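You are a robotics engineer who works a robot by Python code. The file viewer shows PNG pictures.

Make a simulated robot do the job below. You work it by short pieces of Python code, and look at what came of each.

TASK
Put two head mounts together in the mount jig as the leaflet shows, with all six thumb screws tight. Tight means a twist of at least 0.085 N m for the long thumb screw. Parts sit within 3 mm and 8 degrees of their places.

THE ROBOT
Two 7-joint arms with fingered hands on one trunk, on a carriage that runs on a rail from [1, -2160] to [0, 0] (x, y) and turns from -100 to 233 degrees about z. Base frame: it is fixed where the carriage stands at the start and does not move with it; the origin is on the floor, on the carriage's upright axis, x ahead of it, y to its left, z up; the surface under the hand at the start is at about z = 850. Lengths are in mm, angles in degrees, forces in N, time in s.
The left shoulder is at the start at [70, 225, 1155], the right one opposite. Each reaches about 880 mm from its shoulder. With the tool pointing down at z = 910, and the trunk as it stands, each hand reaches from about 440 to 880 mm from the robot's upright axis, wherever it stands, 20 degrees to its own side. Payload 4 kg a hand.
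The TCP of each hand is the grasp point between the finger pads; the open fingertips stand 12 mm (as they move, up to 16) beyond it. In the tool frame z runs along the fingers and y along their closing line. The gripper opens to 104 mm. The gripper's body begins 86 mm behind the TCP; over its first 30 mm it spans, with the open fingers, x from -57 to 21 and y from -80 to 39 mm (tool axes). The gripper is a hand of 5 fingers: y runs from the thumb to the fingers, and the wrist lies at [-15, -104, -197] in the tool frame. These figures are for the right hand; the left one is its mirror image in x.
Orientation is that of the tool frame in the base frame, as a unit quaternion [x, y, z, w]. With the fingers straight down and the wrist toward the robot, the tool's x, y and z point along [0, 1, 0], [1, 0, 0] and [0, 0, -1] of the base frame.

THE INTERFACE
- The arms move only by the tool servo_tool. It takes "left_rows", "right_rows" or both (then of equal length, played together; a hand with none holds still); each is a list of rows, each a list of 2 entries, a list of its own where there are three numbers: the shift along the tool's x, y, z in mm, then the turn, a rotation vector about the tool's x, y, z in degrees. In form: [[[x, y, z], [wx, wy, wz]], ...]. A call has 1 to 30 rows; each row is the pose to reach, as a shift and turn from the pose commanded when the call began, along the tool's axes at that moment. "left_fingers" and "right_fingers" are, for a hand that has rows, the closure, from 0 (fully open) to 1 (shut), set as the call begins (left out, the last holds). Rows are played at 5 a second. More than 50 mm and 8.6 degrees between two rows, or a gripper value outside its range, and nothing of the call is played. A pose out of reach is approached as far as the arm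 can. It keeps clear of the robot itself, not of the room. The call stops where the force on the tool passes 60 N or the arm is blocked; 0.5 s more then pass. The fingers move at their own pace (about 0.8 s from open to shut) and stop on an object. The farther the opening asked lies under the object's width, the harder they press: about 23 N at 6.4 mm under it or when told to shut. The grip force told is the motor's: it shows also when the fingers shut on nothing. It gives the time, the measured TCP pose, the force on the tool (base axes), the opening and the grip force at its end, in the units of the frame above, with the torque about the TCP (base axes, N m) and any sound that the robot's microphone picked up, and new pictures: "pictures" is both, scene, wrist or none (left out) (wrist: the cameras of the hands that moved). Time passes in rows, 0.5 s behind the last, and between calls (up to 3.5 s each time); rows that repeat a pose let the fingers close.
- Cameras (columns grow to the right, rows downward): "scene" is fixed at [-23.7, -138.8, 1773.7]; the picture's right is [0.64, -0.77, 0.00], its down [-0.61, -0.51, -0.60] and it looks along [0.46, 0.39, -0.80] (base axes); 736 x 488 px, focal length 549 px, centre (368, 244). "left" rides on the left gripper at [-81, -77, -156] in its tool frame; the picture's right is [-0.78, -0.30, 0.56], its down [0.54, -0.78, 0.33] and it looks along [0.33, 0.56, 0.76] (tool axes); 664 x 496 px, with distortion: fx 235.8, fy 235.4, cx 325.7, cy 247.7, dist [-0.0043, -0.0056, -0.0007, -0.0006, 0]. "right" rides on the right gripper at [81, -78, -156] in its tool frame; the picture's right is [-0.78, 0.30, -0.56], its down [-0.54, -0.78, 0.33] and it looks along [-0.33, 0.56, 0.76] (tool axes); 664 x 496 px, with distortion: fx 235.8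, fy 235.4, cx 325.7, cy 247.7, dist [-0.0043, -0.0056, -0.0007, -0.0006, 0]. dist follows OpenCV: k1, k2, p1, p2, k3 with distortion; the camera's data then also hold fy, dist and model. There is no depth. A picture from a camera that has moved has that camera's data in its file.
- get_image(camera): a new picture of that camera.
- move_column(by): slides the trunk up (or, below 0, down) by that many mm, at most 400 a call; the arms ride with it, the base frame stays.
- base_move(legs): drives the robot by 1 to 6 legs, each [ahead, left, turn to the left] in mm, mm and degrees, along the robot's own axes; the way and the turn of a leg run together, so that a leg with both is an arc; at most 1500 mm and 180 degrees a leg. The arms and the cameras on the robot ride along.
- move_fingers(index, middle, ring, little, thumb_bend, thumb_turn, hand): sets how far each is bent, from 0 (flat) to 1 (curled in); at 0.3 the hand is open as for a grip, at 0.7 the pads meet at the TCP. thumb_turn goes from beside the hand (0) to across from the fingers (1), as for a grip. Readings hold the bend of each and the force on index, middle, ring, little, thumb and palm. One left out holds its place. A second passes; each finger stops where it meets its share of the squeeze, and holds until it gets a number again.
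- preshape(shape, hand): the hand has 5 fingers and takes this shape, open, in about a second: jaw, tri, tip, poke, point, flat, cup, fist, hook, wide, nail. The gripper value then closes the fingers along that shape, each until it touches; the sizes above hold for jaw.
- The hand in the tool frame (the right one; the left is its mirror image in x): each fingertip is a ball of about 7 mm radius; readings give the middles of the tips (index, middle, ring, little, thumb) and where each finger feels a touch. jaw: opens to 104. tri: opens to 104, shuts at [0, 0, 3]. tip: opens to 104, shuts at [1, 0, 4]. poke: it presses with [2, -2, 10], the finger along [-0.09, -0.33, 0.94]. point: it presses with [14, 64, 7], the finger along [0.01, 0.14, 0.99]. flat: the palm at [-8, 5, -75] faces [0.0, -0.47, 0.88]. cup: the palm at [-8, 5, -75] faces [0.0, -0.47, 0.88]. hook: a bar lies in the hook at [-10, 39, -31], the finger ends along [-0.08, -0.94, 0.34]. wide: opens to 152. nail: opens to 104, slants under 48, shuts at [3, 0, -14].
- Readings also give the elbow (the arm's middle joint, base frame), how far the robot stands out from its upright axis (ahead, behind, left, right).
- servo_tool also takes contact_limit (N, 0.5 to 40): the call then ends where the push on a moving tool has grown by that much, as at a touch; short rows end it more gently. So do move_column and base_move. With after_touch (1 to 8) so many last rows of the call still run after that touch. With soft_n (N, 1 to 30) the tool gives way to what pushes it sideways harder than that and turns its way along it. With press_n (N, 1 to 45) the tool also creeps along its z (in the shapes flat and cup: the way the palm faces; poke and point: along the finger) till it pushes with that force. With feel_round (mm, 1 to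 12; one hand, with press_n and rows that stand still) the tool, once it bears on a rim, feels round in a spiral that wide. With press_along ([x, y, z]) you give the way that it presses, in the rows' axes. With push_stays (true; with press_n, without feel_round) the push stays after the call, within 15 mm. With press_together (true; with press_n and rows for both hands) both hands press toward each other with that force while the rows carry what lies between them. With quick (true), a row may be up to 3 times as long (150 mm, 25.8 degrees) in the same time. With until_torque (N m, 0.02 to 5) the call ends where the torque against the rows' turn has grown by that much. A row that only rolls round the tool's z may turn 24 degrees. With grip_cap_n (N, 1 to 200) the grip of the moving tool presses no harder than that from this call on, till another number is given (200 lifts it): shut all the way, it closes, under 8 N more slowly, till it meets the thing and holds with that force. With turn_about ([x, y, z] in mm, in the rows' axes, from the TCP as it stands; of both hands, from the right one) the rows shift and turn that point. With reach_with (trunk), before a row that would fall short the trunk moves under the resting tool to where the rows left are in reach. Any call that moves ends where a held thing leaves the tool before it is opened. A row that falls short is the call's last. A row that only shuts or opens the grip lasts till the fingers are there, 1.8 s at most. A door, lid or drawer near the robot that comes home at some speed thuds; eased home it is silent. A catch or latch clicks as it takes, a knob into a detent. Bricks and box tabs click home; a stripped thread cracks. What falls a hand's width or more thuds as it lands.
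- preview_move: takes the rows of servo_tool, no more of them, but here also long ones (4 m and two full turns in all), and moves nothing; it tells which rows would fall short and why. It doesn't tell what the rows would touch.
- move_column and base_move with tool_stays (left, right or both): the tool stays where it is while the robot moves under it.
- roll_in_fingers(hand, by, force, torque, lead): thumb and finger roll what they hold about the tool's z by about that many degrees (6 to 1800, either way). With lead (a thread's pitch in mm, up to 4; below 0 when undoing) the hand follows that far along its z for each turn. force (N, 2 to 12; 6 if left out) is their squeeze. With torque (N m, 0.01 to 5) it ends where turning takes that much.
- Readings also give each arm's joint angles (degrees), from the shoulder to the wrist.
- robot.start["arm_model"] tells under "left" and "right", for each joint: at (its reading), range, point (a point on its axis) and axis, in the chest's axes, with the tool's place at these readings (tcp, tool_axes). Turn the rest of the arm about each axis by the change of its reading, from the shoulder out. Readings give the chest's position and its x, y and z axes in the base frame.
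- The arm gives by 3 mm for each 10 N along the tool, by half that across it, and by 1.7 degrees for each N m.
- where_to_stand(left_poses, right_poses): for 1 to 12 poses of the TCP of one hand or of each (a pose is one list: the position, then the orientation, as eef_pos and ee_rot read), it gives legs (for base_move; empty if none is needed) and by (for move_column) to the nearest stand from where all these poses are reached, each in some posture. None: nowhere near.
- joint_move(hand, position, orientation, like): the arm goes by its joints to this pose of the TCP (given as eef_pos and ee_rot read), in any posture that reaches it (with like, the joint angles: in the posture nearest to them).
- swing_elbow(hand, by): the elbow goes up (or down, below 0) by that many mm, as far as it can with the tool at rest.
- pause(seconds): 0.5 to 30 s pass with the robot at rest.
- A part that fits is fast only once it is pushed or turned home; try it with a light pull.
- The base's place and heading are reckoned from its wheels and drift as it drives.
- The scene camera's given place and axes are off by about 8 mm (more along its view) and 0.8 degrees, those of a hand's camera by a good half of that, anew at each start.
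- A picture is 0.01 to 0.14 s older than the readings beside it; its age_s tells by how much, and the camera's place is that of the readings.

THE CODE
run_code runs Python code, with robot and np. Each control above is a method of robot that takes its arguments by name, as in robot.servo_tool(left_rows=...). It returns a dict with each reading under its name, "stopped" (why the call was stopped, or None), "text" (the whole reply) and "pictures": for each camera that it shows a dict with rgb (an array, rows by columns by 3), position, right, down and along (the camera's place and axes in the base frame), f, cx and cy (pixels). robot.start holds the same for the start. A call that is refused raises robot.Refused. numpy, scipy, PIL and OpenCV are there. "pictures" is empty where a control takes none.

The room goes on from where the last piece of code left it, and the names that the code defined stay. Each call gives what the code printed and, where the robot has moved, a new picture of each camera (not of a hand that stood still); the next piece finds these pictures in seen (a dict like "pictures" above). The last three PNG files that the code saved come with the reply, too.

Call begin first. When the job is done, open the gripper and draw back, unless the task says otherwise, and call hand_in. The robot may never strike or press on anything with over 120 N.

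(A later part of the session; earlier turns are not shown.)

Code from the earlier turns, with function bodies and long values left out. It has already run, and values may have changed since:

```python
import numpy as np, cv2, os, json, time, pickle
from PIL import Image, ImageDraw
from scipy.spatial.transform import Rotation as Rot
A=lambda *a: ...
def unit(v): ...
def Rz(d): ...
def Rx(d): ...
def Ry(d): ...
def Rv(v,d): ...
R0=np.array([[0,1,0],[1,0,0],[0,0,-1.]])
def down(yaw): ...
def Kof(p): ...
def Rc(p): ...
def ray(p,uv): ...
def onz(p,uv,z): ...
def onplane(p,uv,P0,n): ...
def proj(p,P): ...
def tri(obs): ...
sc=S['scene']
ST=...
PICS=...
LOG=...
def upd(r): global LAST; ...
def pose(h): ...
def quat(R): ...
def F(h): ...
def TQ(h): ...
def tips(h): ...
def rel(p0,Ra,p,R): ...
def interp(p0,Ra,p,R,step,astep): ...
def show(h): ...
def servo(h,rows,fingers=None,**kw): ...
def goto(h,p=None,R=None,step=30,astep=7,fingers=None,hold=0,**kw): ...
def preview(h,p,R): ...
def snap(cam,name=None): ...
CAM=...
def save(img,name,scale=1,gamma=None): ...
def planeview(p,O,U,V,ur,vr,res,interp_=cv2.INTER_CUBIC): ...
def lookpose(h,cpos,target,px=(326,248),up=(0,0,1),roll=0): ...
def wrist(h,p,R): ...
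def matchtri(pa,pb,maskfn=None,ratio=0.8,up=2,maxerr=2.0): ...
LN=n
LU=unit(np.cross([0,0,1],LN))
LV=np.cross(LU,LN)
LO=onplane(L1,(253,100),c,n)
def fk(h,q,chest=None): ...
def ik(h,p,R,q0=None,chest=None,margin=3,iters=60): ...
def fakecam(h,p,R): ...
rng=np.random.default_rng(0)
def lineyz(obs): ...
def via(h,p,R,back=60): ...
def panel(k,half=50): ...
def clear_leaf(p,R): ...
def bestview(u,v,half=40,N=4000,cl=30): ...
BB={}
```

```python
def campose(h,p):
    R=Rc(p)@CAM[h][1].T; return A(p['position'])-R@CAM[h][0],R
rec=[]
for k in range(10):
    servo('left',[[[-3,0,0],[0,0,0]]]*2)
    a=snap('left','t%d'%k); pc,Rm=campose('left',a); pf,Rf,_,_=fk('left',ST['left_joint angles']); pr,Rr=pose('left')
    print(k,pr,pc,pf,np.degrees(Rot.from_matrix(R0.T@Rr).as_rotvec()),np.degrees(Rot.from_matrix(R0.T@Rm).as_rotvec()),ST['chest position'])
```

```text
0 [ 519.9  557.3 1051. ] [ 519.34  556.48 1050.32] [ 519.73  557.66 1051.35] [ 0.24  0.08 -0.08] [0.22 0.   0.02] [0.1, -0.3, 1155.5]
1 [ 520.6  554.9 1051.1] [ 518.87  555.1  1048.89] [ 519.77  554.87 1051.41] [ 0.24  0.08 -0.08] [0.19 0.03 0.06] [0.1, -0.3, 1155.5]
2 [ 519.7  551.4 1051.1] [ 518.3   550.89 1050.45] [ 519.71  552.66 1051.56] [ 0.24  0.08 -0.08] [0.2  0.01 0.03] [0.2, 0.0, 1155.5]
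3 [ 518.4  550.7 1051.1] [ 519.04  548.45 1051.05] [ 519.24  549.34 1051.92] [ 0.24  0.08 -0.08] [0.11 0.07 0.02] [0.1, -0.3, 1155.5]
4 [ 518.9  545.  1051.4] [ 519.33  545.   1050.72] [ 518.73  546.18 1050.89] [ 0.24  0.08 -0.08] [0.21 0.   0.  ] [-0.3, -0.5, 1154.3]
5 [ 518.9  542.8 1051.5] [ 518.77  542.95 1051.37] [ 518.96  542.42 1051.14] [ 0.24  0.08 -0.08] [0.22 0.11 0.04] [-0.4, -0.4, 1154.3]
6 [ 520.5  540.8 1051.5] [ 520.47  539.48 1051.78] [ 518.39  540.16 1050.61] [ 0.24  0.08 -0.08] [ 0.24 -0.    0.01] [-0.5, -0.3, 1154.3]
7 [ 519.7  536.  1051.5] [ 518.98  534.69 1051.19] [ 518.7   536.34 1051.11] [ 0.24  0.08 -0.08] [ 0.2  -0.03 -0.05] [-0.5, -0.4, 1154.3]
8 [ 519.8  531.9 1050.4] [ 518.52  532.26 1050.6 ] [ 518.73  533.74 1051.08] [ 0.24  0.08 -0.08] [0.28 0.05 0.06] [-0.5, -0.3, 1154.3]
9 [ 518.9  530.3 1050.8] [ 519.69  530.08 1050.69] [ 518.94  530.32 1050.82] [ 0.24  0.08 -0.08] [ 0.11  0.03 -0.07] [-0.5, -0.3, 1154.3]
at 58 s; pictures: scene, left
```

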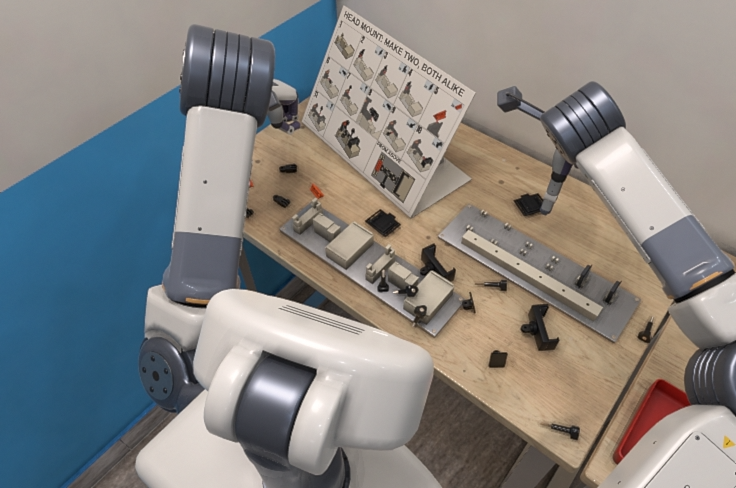

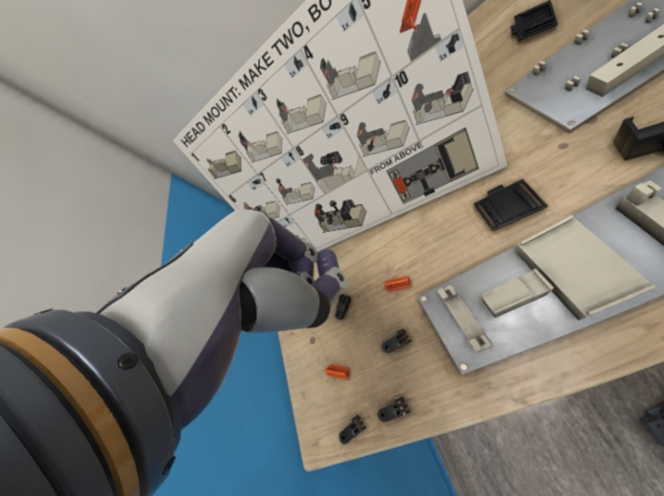

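```python
lib5=r'''
def meanR(Rs,w=None): return Rot.from_matrix(np.array(Rs)).mean(w).as_matrix()
def campose(h,p):
    R=Rc(p)@CAM[h][1].T; return A(p['position'])-R@CAM[h][0],R
def snap(cam,name=None):
    r=robot.get_image(camera=cam)
    p=dict(r['pictures'][cam])
    if cam!='scene':
        p['tcp'],p['Rt']=pose(cam); p['tips']=A(ST[cam+'_fingertips']); p['q']=A(ST[cam+'_joint angles']); p['chest']=(A(ST['chest position']),A(ST['chest axes']).T)
        p['shape']=ST[cam+'_shape']; p['opening']=ST[cam+'_opening']
    p['cam']=cam; p['base']=list(ST['robot x, y, heading']); p['t']=ST['time']
    if name: PICS[name]=p
    return p
SPH=np.array([[-15,-104,-197,62],[-15,-71,-153,48],[-15,-35,-108,45],[-15,0,-75,45],[-15,8,-48,42],[15,-25,-65,25],[15,20,-25,15],[81,-78,-156,28],[40,-75,-155,18]],float)
def spheres(h,p,R):
    s=SPH.copy()
    if h=='left': s[:,0]*=-1
    return p+s[:,:3]@R.T, s[:,3]
BOXES={'table':([360,-2500,0],[1000,800,875]),'jig':([415,65,850],[540,490,925]),'rack':([620,-195,850],[760,215,915]),'wallL':([-2000,785,0],[2000,900,3000]),'wallB':([960,-3000,0],[1100,900,3000])}
def sdist(P):
    P=np.atleast_2d(P); d=np.full(len(P),1e9)
    for lo,hi in BOXES.values():
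        q=np.maximum(A(lo)-P,P-A(hi)); d=np.minimum(d,np.linalg.norm(np.maximum(q,0),axis=1)+np.minimum(q.max(1),0))
    X=np.c_[(P-LO)@LU,(P-LO)@LV,(P-LO)@LN]
    q=np.maximum(A(0,0,-200)-X,X-A(418,300,0)); d=np.minimum(d,np.linalg.norm(np.maximum(q,0),axis=1)+np.minimum(q.max(1),0))
    return d
def clearance(h,p,R):
    c,r=spheres(h,p,R); return (sdist(c)-r).min()
def armclear(pts):
    t=np.linspace(0,1,7)[:,None]
    return min((sdist(pts[3]+(pts[5]-pts[3])*t)-58).min(),(sdist(pts[1]+(pts[3]-pts[1])*t)-70).min())
def fakecam(h,p,R):
    Rm=R@CAM[h][1]; return dict(position=p+R@CAM[h][0],right=Rm[:,0],down=Rm[:,1],along=Rm[:,2],f=235.8,fy=235.4,cx=325.7,cy=247.7)
def pathclear(h,p0,Ra,p,R,q0=None):
    q=A(ST[h+'_joint angles']) if q0 is None else q0; cl=1e9; emax=0
    for pp,RR in interp(p0,Ra,p,R,35,10):
        q,e,pts=ik(h,pp,RR,q,iters=25); emax=max(emax,e)
        cl=min(cl,clearance(h,pp,RR),armclear(pts))
    return cl,emax,q
def planview(h,T,vd,half=30,N=1500,cl=15,spread=0.12,dr=(85,230),wrot=0.004,extra=None,top=25):
    T=A(T); vd=unit(vd); cands=[]; p0,Ra=pose(h)
    e1=unit(np.cross(vd,[0.3,0.1,1]) if abs(vd[2])<0.9 else np.cross(vd,[1,0,0])); e2=np.cross(vd,e1)
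    for i in range(N):
        d=unit(vd+rng.normal(size=3)*spread); dist=rng.uniform(*dr)
        px=(rng.uniform(380,600),rng.uniform(60,440))
        if h=='right': px=(651.4-px[0],px[1])
        p,R=lookpose(h,T+d*dist,T,px,up=e1,roll=rng.uniform(-180,180))
        ang=np.degrees(Rot.from_matrix(Ra.T@R).magnitude())
        if ang>130: continue
        if clearance(h,p,R)<cl: continue
        if extra is not None and not extra(p,R): continue
        c=fakecam(h,p,R)
        uv=proj(c,[T+a*half*e1+b*half*e2 for a,b in((1,0),(-1,0),(0,1),(0,-1))])
        if h=='right': uv[:,0]=651.4-uv[:,0]
        if uv[:,0].max()>648 or uv[:,1].min()<3 or uv[:,1].max()>490 or any((x<355 and y>200) for x,y in uv): continue
        J=proj(c,[T+e1,T+e2])-proj(c,T); s=np.linalg.svd(J)[1]
        sc_=s[1]**0.7*s[0]**0.3
        cands.append((np.log(sc_)-wrot*ang-1.0*np.arccos(min(1,d@vd))**2,sc_,p,R))
    cands.sort(key=lambda x:-x[0])
    for _,s,p,R in cands[:top]:
        q,e,pts=ik(h,p,R,margin=8)
        if e<2e-3 and armclear(pts)>cl:
            for lift in (0,40,90):
                pm=(p0+p)/2+A(0,0,lift); Rm=meanR([Ra,R])
                c1,e1_,q1=pathclear(h,p0,Ra,pm,Rm)
                c2,e2_,q2=pathclear(h,pm,Rm,p,R,q1)
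                if min(c1,c2)>min(cl,clearance(h,p0,Ra))-5 and max(e1_,e2_)<0.01: return dict(res=s,p=p,R=R,pm=pm,Rm=Rm,q=q2)
    return None
def gopath(h,way,step=35,astep=8,**kw):
    p0,Ra=pose(h); L=[]; a=(p0,Ra)
    for b in way: L+=interp(a[0],a[1],A(b[0]),b[1],step,astep); a=(A(b[0]),b[1])
    while L:
        p0,Ra=pose(h); r=servo(h,[rel(p0,Ra,*x) for x in L[:30]],**kw); L=L[30:]
        if r['stopped']: print('STOP',h,r['stopped']); return r
    return r
def view(h,T,vd,name,**kw):
    v=planview(h,T,vd,**kw)
    if v is None: print('no view',name); return None
    r=gopath(h,[(v['pm'],v['Rm']),(v['p'],v['R'])])
    a=snap(h,name); a['T']=A(T)
    print(name,'res %.2f'%v['res'],'err %.1f'%np.linalg.norm(pose(h)[0]-v['p']),'elbow',ST[h+'_elbow'])
    return a
def vview(p,T,half=40,n=700,up=(0,0,1),gamma=0.6):
    T=A(T); d=unit(T-p['position'])
    if abs(d@unit(up))>0.93: up=(1,0,0)
    r=unit(np.cross(d,A(up))); dn=np.cross(d,r)
    im=planeview(p,T,r,dn,(-half,half),(-half,half),2*half/n)[:n,:n]
    return (255*(im/255.)**gamma).astype(np.uint8)
def topview(p,xr,yr,z=850,res=0.25):
    return planeview(p,A(xr[1],yr[1],z),A(0,-1,0),A(-1,0,0),(0,yr[1]-yr[0]),(0,xr[1]-xr[0]),res)
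def sheet(ims,name,cols=3):
    H=max(i.shape[0] for i in ims); W=max(i.shape[1] for i in ims); rows=(len(ims)+cols-1)//cols
    out=np.zeros((H*rows,W*min(cols,len(ims)),3),np.uint8)
    for k,i in enumerate(ims): out[(k//cols)*H:(k//cols)*H+i.shape[0],(k%cols)*W:(k%cols)*W+i.shape[1]]=i
    Image.fromarray(out).save(name)
'''
open('/workdir/lib5.py','w').write(lib5); exec(lib5)
upd(robot.preshape(shape='fist',hand='right'))
t0=time.time()
ims=[]
for k,(T,vd) in enumerate([((470,590,850),(0,0,1)),((540,540,850),(-0.3,0,1)),((480,400,880),(0,0,1)),((480,400,880),(-1,0,1)),((480,400,880),(0,-1,1)),((580,320,850),(0,0,1))]):
    a=view('left',T,vd,'sv%d'%k,half=60,N=2500)
    if a is not None: ims.append(vview(a,T,80,600))
print(time.time()-t0); sheet(ims,'a.png')
```

```text
sv0 res 1.84 err 3.7 elbow [352.9, 382.6, 1257.2]
sv1 res 1.78 err 1.9 elbow [382.2, 340.9, 1241.3]
sv2 res 1.74 err 0.7 elbow [367.0, 181.3, 1313.1]
sv3 res 1.84 err 0.8 elbow [351.5, 314.9, 1319.4]
no view sv4
sv5 res 1.66 err 1.0 elbow [372.3, 200.4, 1314.7]
42.69361400604248
at 69 s; pictures: scene, right, left, a.png
```

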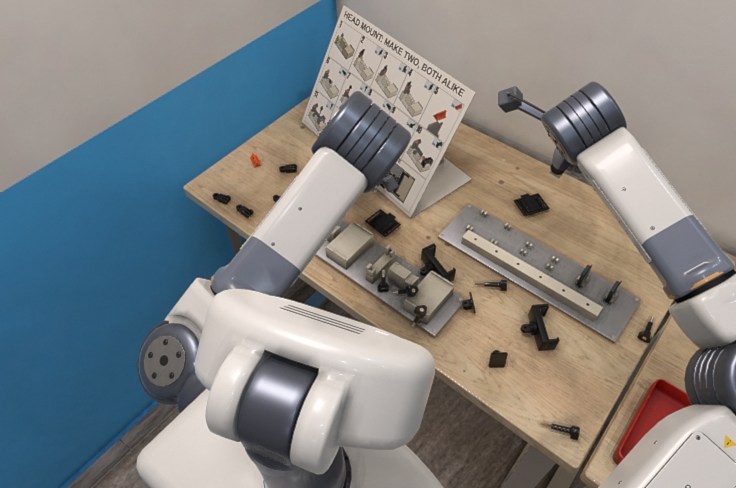

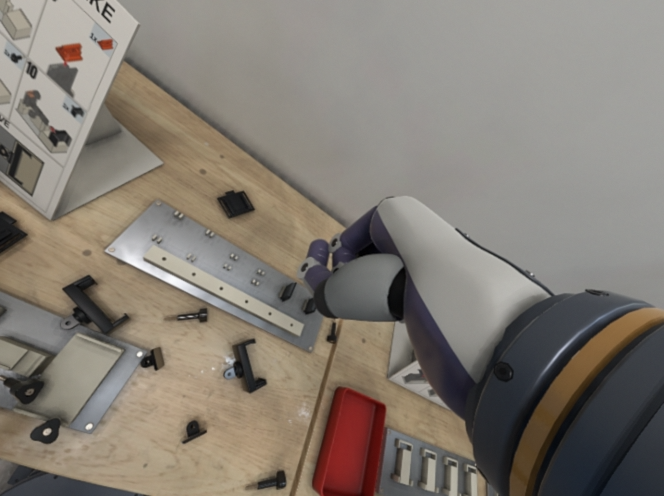

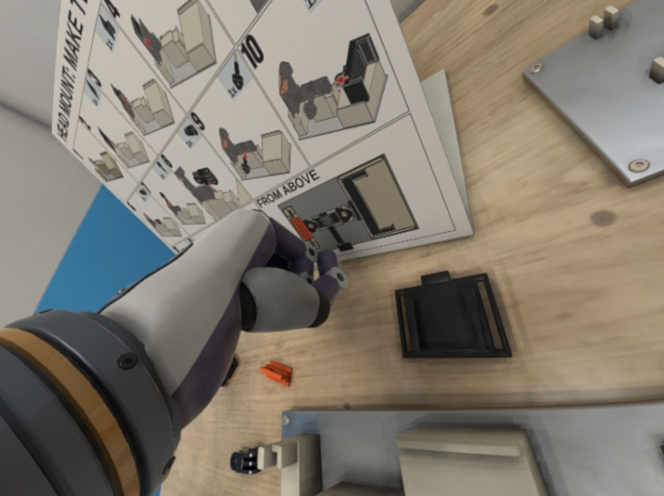

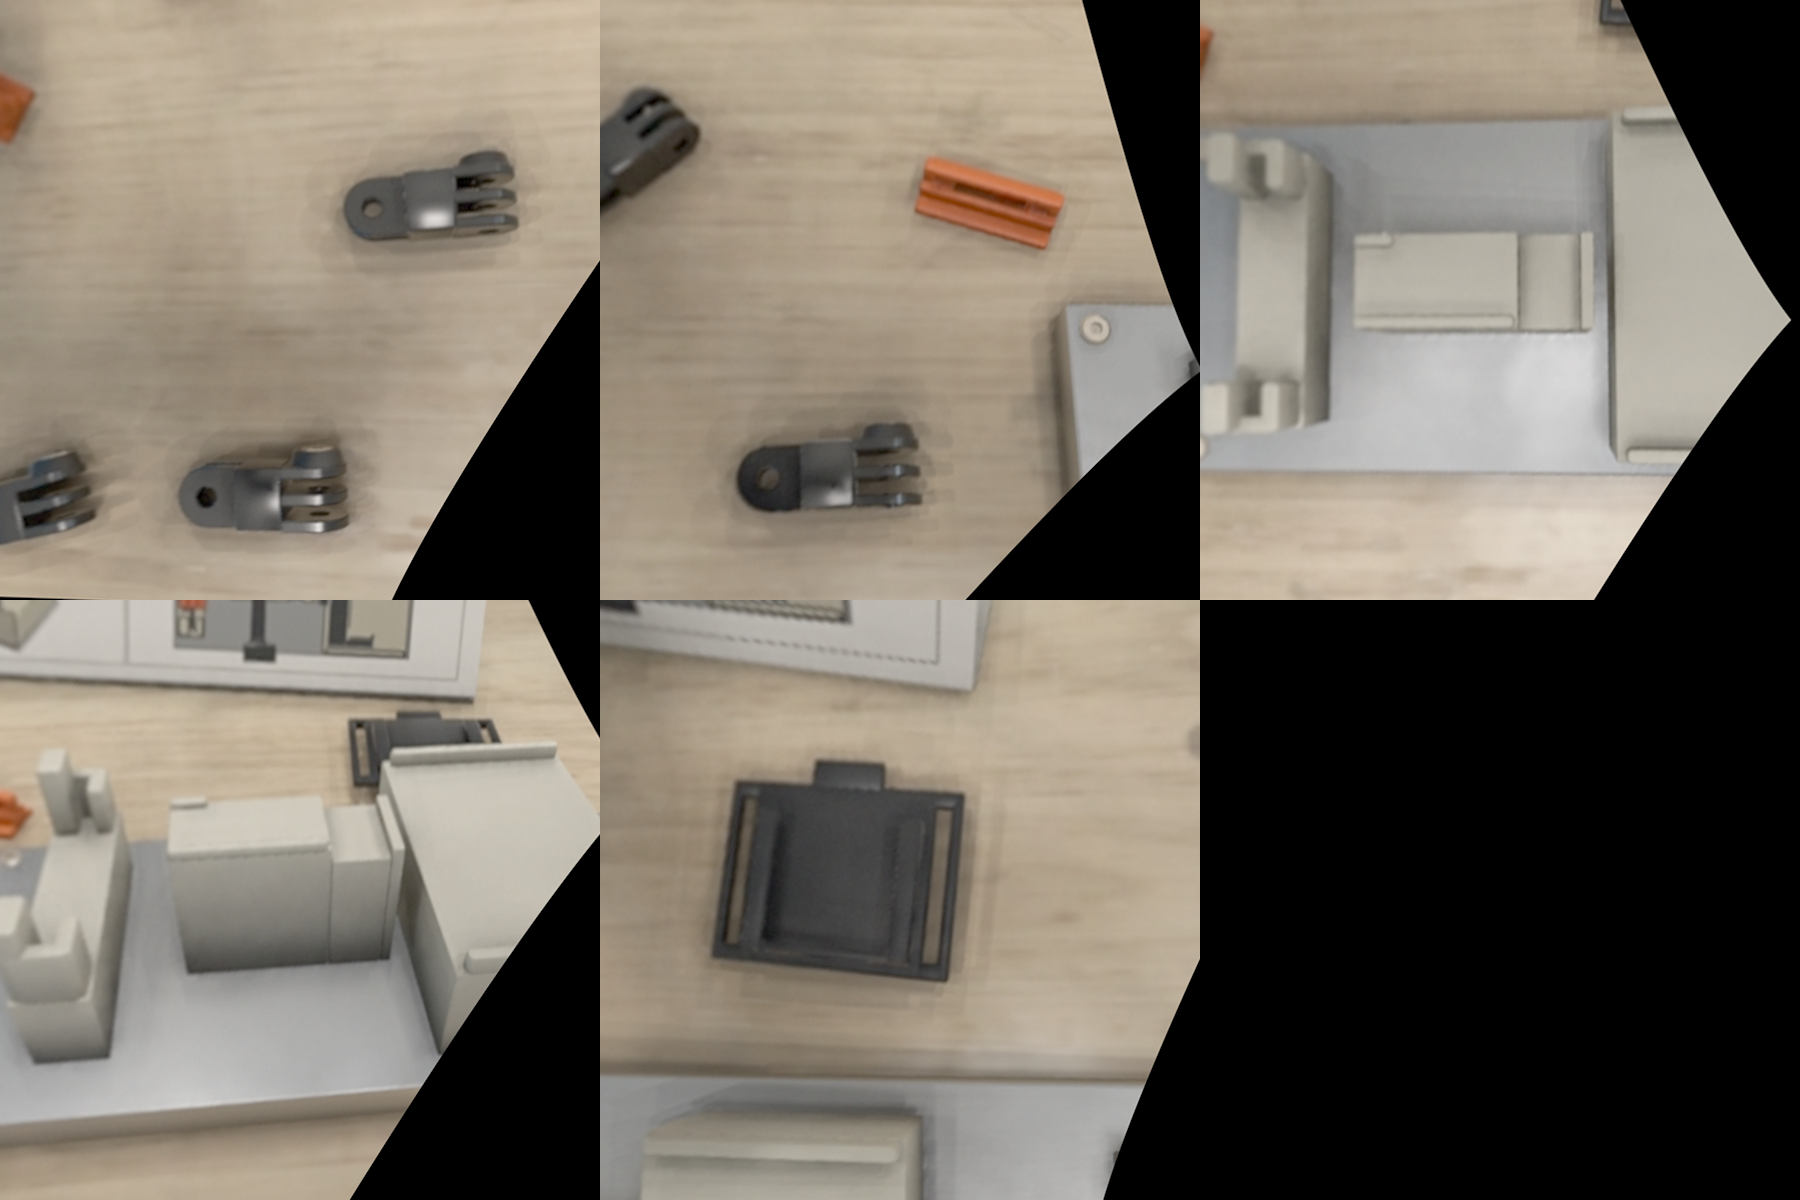

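```python
for l in LOG[-8:]:
    print(l['time'],l['left_eef_pos'],Rot.from_quat(l['left_ee_rot']).as_matrix()[:,2],l['left_wrist_force'],l['left_joint angles'],l['stopped'])
    print([x for x in l['text'].split('\n') if ':' not in x or not x.startswith(('left_','right_','time','trunk','robot x','stands','chest'))])
print(onz(sc,(247,181),855),onz(sc,(255,160),855))
sheet([PICS['t9']['rgb']]+[PICS['sv%d'%k]['rgb'] for k in (0,1,2,3,5)],'a.png')
```

```text
57.0 [519.8, 531.9, 1050.4] [-0.  0. -1.] [-0.9, 0.7, -0.9] [143.9, 12.2, 131.0, 93.3, -110.0, -46.3, -91.1] None
["left joints allow a turn about the tool's z of: [100.0, -180.0]"]
57.6 [518.9, 530.3, 1050.8] [-0.  0. -1.] [-0.2, -0.4, -0.2] [144.0, 11.8, 131.2, 93.8, -109.8, -46.1, -91.2] None
["left joints allow a turn about the tool's z of: [110.0, -180.0]"]
59.2 [518.7, 530.6, 1050.6] [-0.  0. -1.] [-0.4, 0.0, -0.9] [144.0, 11.8, 131.2, 93.8, -109.8, -46.1, -91.2] None
[]
61.4 [523.2, 682.5, 887.8] [-0.01  0.22 -0.97] [-0.3, 0.5, 0.3] [112.1, 25.2, 128.4, 74.0, -78.9, -43.3, -112.5] None
["left joints allow a turn about the tool's z of: [60.0, -150.0]"]
62.7 [548.2, 676.6, 905.8] [-0.15  0.44 -0.88] [0.4, 0.1, 0.9] [107.2, 16.8, 122.0, 68.9, -89.6, -43.1, -111.2] None
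["left joints allow a turn about the tool's z of: [50.0, -150.0]"]
64.6 [477.1, 537.9, 964.2] [-0.44  0.48 -0.76] [0.4, 0.9, -0.5] [120.1, -10.3, 124.2, 98.8, -115.8, -32.7, -85.1] None
["left joints allow a turn about the tool's z of: [130.0, -20.0]"]
66.9 [473.9, 532.9, 925.3] [ 0.4   0.3  -0.87] [0.7, 0.0, 0.2] [122.8, 13.2, 131.7, 120.0, -36.4, -73.3, -163.4] None
["left joints allow a turn about the tool's z of: [70.0, -100.0]"]
68.7 [617.2, 407.3, 889.5] [ 0.05  0.11 -0.99] [-0.2, -0.2, 0.0] [120.8, -5.9, 147.4, 97.9, -50.7, -23.8, -114.7] None
["left joints allow a turn about the tool's z of: [140.0, -30.0]"]
[474.06 637.87 855.  ] [533.16 674.22 855.  ]
at 69 s; pictures: a.png
```

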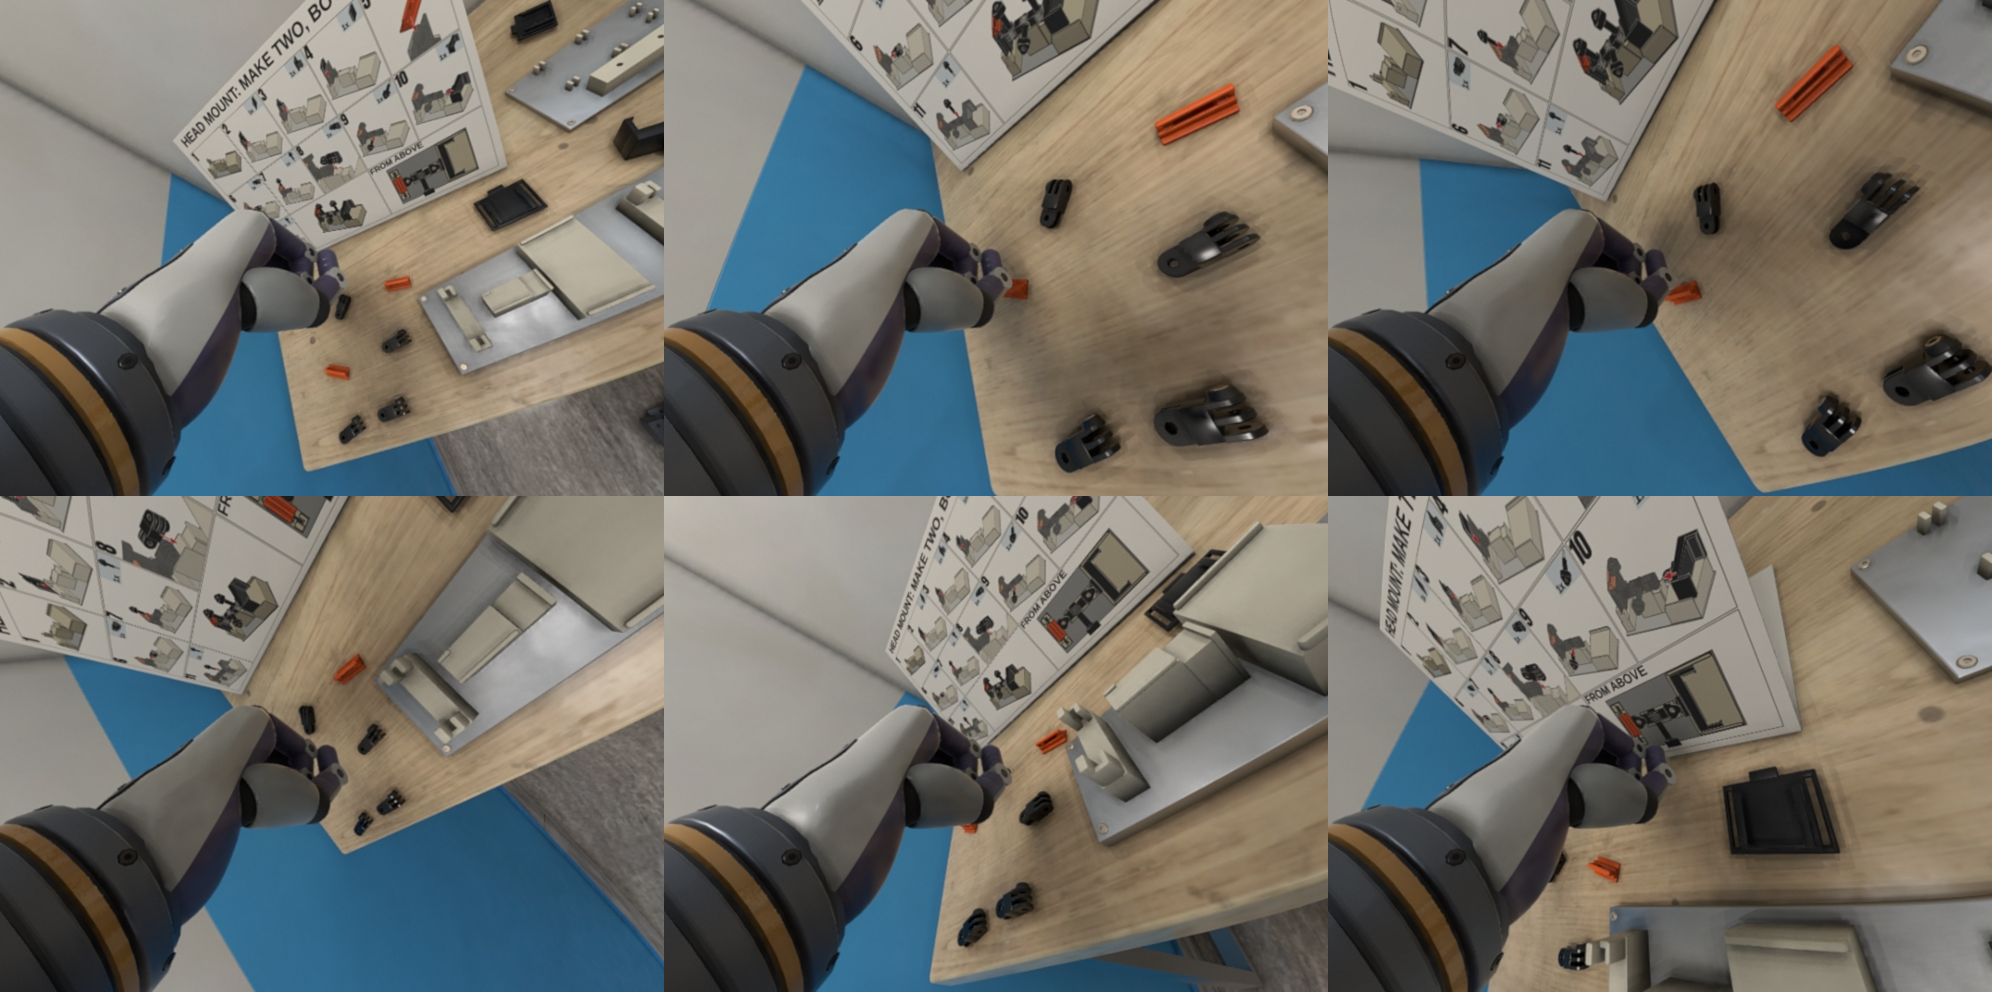

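```python
def orange(p):
    r=p['rgb'].astype(float); m=((r[...,0]>1.9*r[...,1])&(r[...,0]>70)&(r[...,1]>r[...,2])).astype(np.uint8)
    n,lab,stt,cen=cv2.connectedComponentsWithStats(m)
    return [(cen[i].round(),stt[i,4],onz(p,cen[i],856).round()) for i in range(1,n) if stt[i,4]>15]
for n in ['t9','sv0','sv1','sv2','sv3','sv5']: print(n,orange(PICS[n]))
s2=snap('scene'); print(orange(s2)); print(orange(sc))
sheet([cv2.resize(x['rgb'][140:230,195:335],None,fx=6,fy=6,interpolation=cv2.INTER_CUBIC) for x in (sc,s2)],'a.png')
```

```text
t9 [(array([410.,  14.]), np.int32(342), array([1124.,  183.,  856.])), (array([400., 185.]), np.int32(114), array([719., 428., 856.])), (array([397., 284.]), np.int32(242), array([566., 514., 856.])), (array([338., 371.]), np.int32(242), array([490., 659., 856.]))]
sv0 [(array([333.,  27.]), np.int32(81), array([889., 573., 856.])), (array([534., 115.]), np.int32(2111), array([563., 515., 856.])), (array([354., 289.]), np.int32(313), array([526., 678., 856.]))]
sv1 [(array([487.,  83.]), np.int32(2068), array([565., 514., 856.])), (array([257.,  63.]), np.int32(79), array([873., 584., 856.])), (array([356., 293.]), np.int32(478), array([548., 696., 856.]))]
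sv2 [(array([280.,  11.]), np.int32(481), array([735., 442., 856.])), (array([214., 125.]), np.int32(22), array([830., 640., 856.])), (array([350., 174.]), np.int32(433), array([565., 513., 856.]))]
sv3 [(array([392., 134.]), np.int32(172), array([808., 436., 856.])), (array([388., 245.]), np.int32(362), array([564., 512., 856.])), (array([306., 332.]), np.int32(87), array([543., 690., 856.]))]
sv5 [(array([340.,  79.]), np.int32(27), array([956., 373., 856.])), (array([302., 228.]), np.int32(197), array([724., 466., 856.])), (array([278., 372.]), np.int32(456), array([567., 506., 856.]))]
[(array([440., 115.]), np.int32(51), array([946., 430., 856.])), (array([255., 160.]), np.int32(75), array([532., 673., 856.])), (array([651., 414.]), np.int32(2103), array([ 541., -295.,  856.]))]
[(array([440., 115.]), np.int32(51), array([946., 430., 856.])), (array([378., 165.]), np.int32(38), array([707., 437., 856.])), (array([247., 181.]), np.int32(81), array([474., 637., 856.])), (array([316., 191.]), np.int32(88), array([552., 493., 856.])), (array([651., 413.]), np.int32(2098), array([ 542., -295.,  856.]))]
at 69 s; pictures: a.png
```

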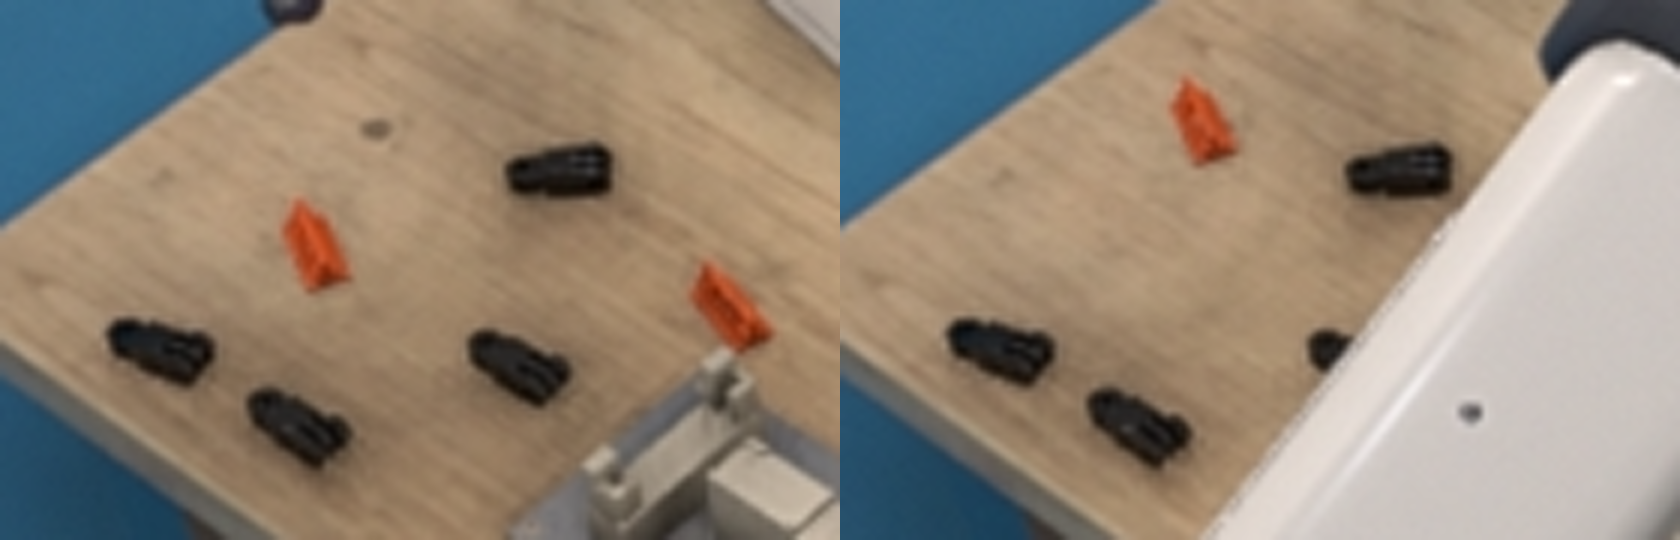

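```python
for l in LOG[-7:]: print(l['time'],l['chest position'],l['trunk travel left (down, up)'],l['left_bend'],l['left_fingertips'][4])
ims=[]
for n in ('sv0','sv1'):
    p=PICS[n]; im=cv2.resize(p['rgb'][200:360,240:420],None,fx=5,fy=5,interpolation=cv2.INTER_CUBIC); im=(255*(im/255.)**0.6).astype(np.uint8)
    T=p['tcp']+p['tips']@p['Rt'].T; print(T,p['position'])
    for u,v in proj(p,T): cv2.circle(im,(int((u-240+.5)*5),int((v-200+.5)*5)),5,(0,255,0),-1)
    for u,v in proj(p,[[548,696,856],[490,659,856]]): cv2.circle(im,(int((u-240+.5)*5),int((v-200+.5)*5)),5,(0,0,255),-1)
    ims.append(im)
sheet(ims,'a.png')
```

```text
57.6 [-0.5, -0.3, 1154.3] [-650.0, 290.0] [1.0, 1.0, 1.0, 1.0, 0.86, 0.85] [-19.8, 17.7, -19.3]
59.2 [-0.6, -0.0, 1154.3] [-650.0, 290.0] [1.0, 1.0, 1.0, 1.0, 0.86, 0.85] [-19.8, 17.7, -19.3]
61.4 [-0.3, -0.5, 1154.9] [-650.0, 290.0] [1.0, 1.0, 1.0, 1.0, 0.86, 0.85] [-19.8, 17.7, -19.3]
62.7 [-0.1, -0.3, 1154.9] [-650.0, 290.0] [1.0, 1.0, 1.0, 1.0, 0.86, 0.85] [-19.8, 17.7, -19.3]
64.6 [-0.8, 1.0, 1154.0] [-650.0, 290.0] [1.0, 1.0, 1.0, 1.0, 0.86, 0.85] [-19.8, 17.7, -19.3]
66.9 [0.5, -0.1, 1153.8] [-650.0, 290.0] [1.0, 1.0, 1.0, 1.0, 0.86, 0.85] [-19.8, 17.7, -19.3]
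68.7 [0.7, -0.5, 1154.1] [-650.0, 290.0] [1.0, 1.0, 1.0, 1.0, 0.86, 0.85] [-19.8, 17.7, -19.3]
[[519.15 664.06 943.87]
 [516.67 678.55 946.6 ]
 [511.81 691.23 955.32]
 [511.77 703.11 961.42]
 [542.93 660.63 902.3 ]] [ 456.1  561.8 1020.3]
[[550.73 646.75 956.81]
 [552.66 660.38 962.66]
 [553.05 671.38 974.46]
 [557.28 681.23 982.43]
 [564.11 648.31 910.73]] [ 480.5  544.4 1027.2]
at 69 s; pictures: a.png
```

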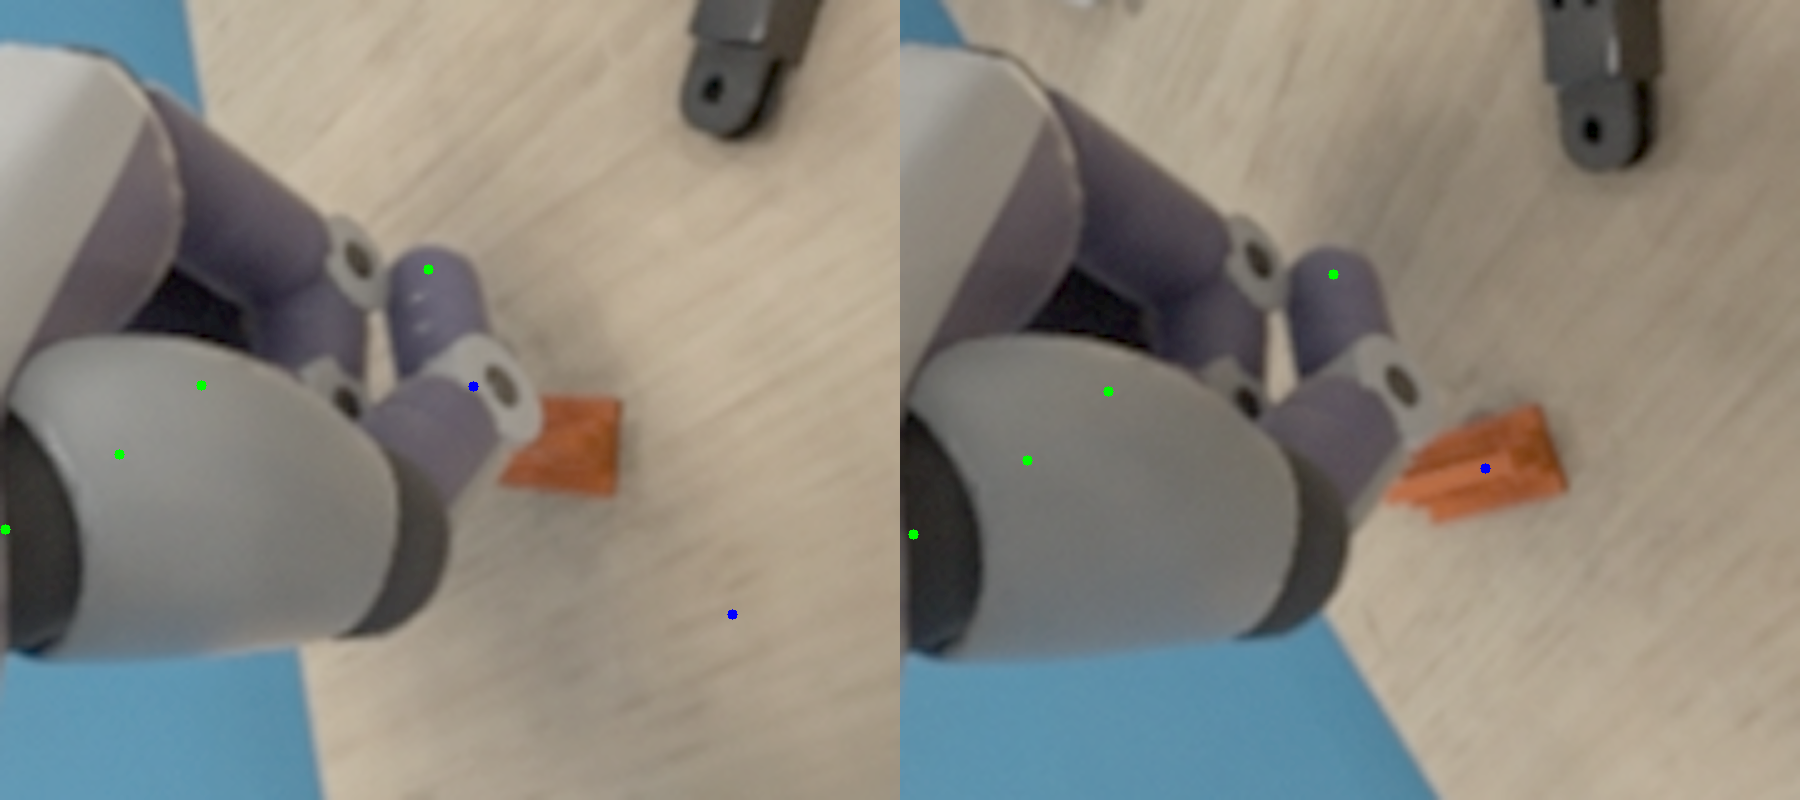

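```python
BOXES['table']=([360,-2500,0],[1000,800,890]); BOXES['jigR']=([400,60,850],[540,260,960])
goto('left',A(540,450,1030)); 
goto('right',A(560,-60,1100),down(0))
ims=[]
for k,(T,vd) in enumerate([((470,200,890),(0,0,1)),((470,200,890),(-1,0.3,0.8)),((470,200,890),(0,1,1)),((680,130,860),(-0.2,0,1))]):
    a=view('left',T,vd,'sw%d'%k,half=70,N=2000,dr=(110,260))
    if a is not None: ims.append(vview(a,T,100,750))
sheet(ims,'a.png',2)
```

```text
no view sw0
no view sw1
sw2 res 1.44 err 1.9 elbow [360.4, 215.1, 1335.6]
sw3 res 1.37 err 3.1 elbow [399.9, 167.1, 1206.2]
at 77 s; pictures: scene, right, left, a.png
```

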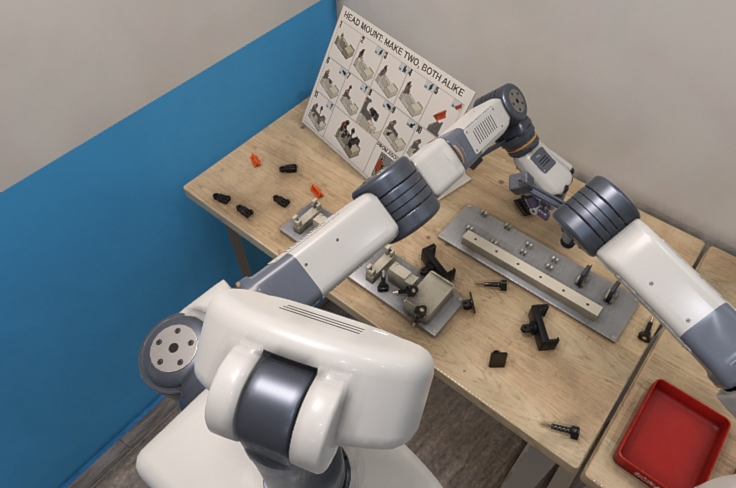

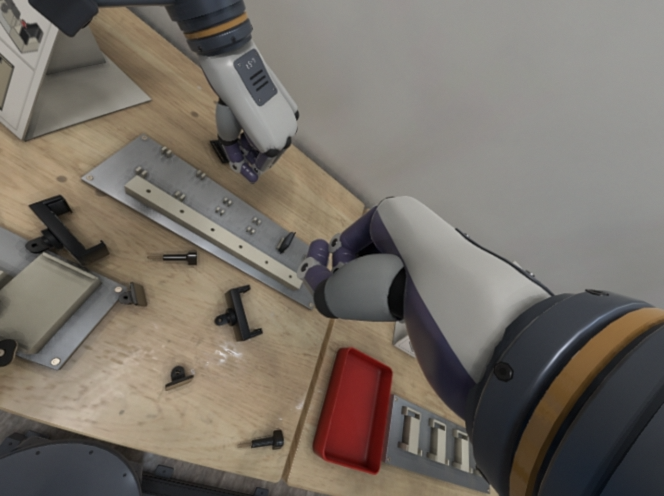

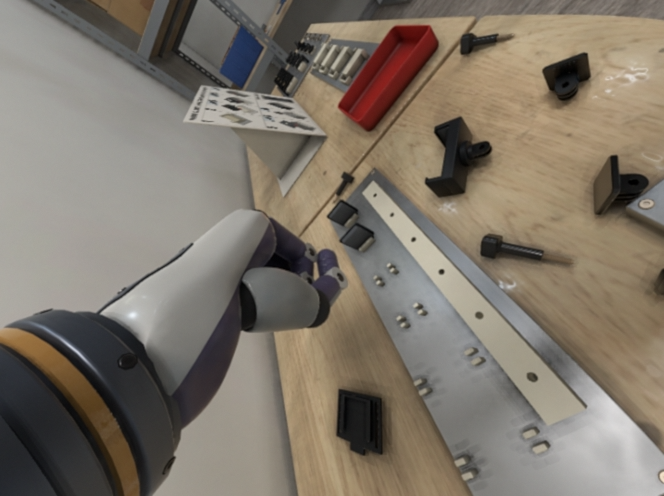

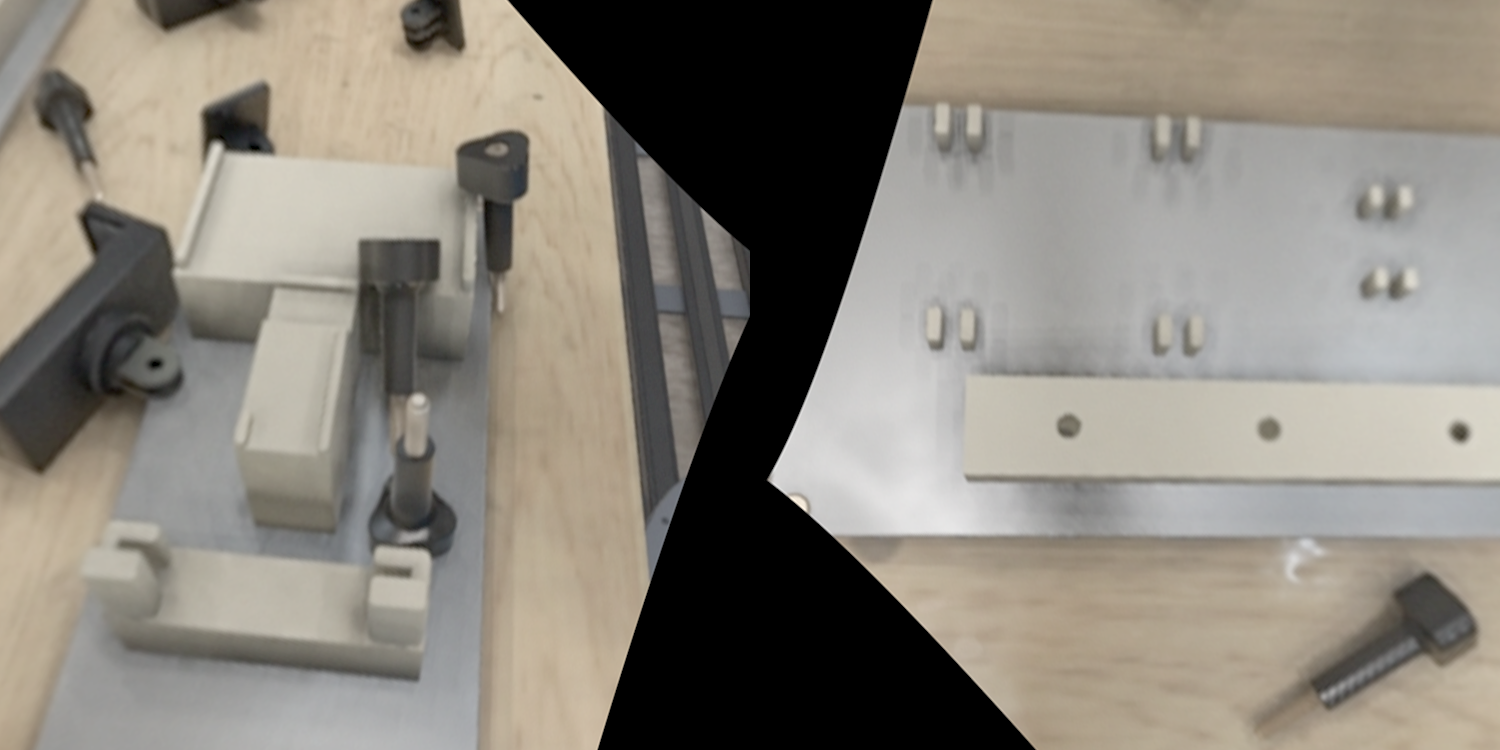

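```python
goto('left',pose('left')[0]+A(-40,0,100))
goto('left',A(520,430,1080),down(0)); show('left'); print(ST['left_elbow'],ST['left_joint angles'])
ims=[]
for k,(T,vd) in enumerate([((450,160,890),(0,0,1)),((450,160,890),(-1,-0.3,0.8)),((450,160,890),(0,-1,0.9)),((570,130,860),(0,-0.2,1))]):
    a=view('right',T,vd,'sr%d'%k,half=60,N=2500,dr=(110,260),top=60)
    if a is not None: ims.append(vview(a,T,90,750))
sheet(ims,'a.png',2)
```

```text
t=79 left p=[ 673.    80.8 1080.4] z=[ 0.18 -0.14 -0.97] y=[-0.01 -0.99  0.14] F=[-0.6  0.3  0.2] T=[-0.01 -0.05 -0.02] open=0.0 grip=0.0 ff=[0.0, 0.0, 0.0, 0.1, 0.1, 0.1] stop=None
[349.0, 125.7, 1325.7] [123.8, -18.3, 146.3, 59.4, -95.4, -84.8, -118.9]
sr0 res 1.55 err 1.2 elbow [408.0, -244.4, 1181.8]
sr1 res 1.65 err 0.8 elbow [403.3, -259.8, 1212.7]
sr2 res 1.58 err 1.9 elbow [371.9, -227.9, 1307.3]
sr3 res 1.62 err 2.4 elbow [394.8, -175.6, 1233.2]
at 87 s; pictures: scene, right, left, a.png
```

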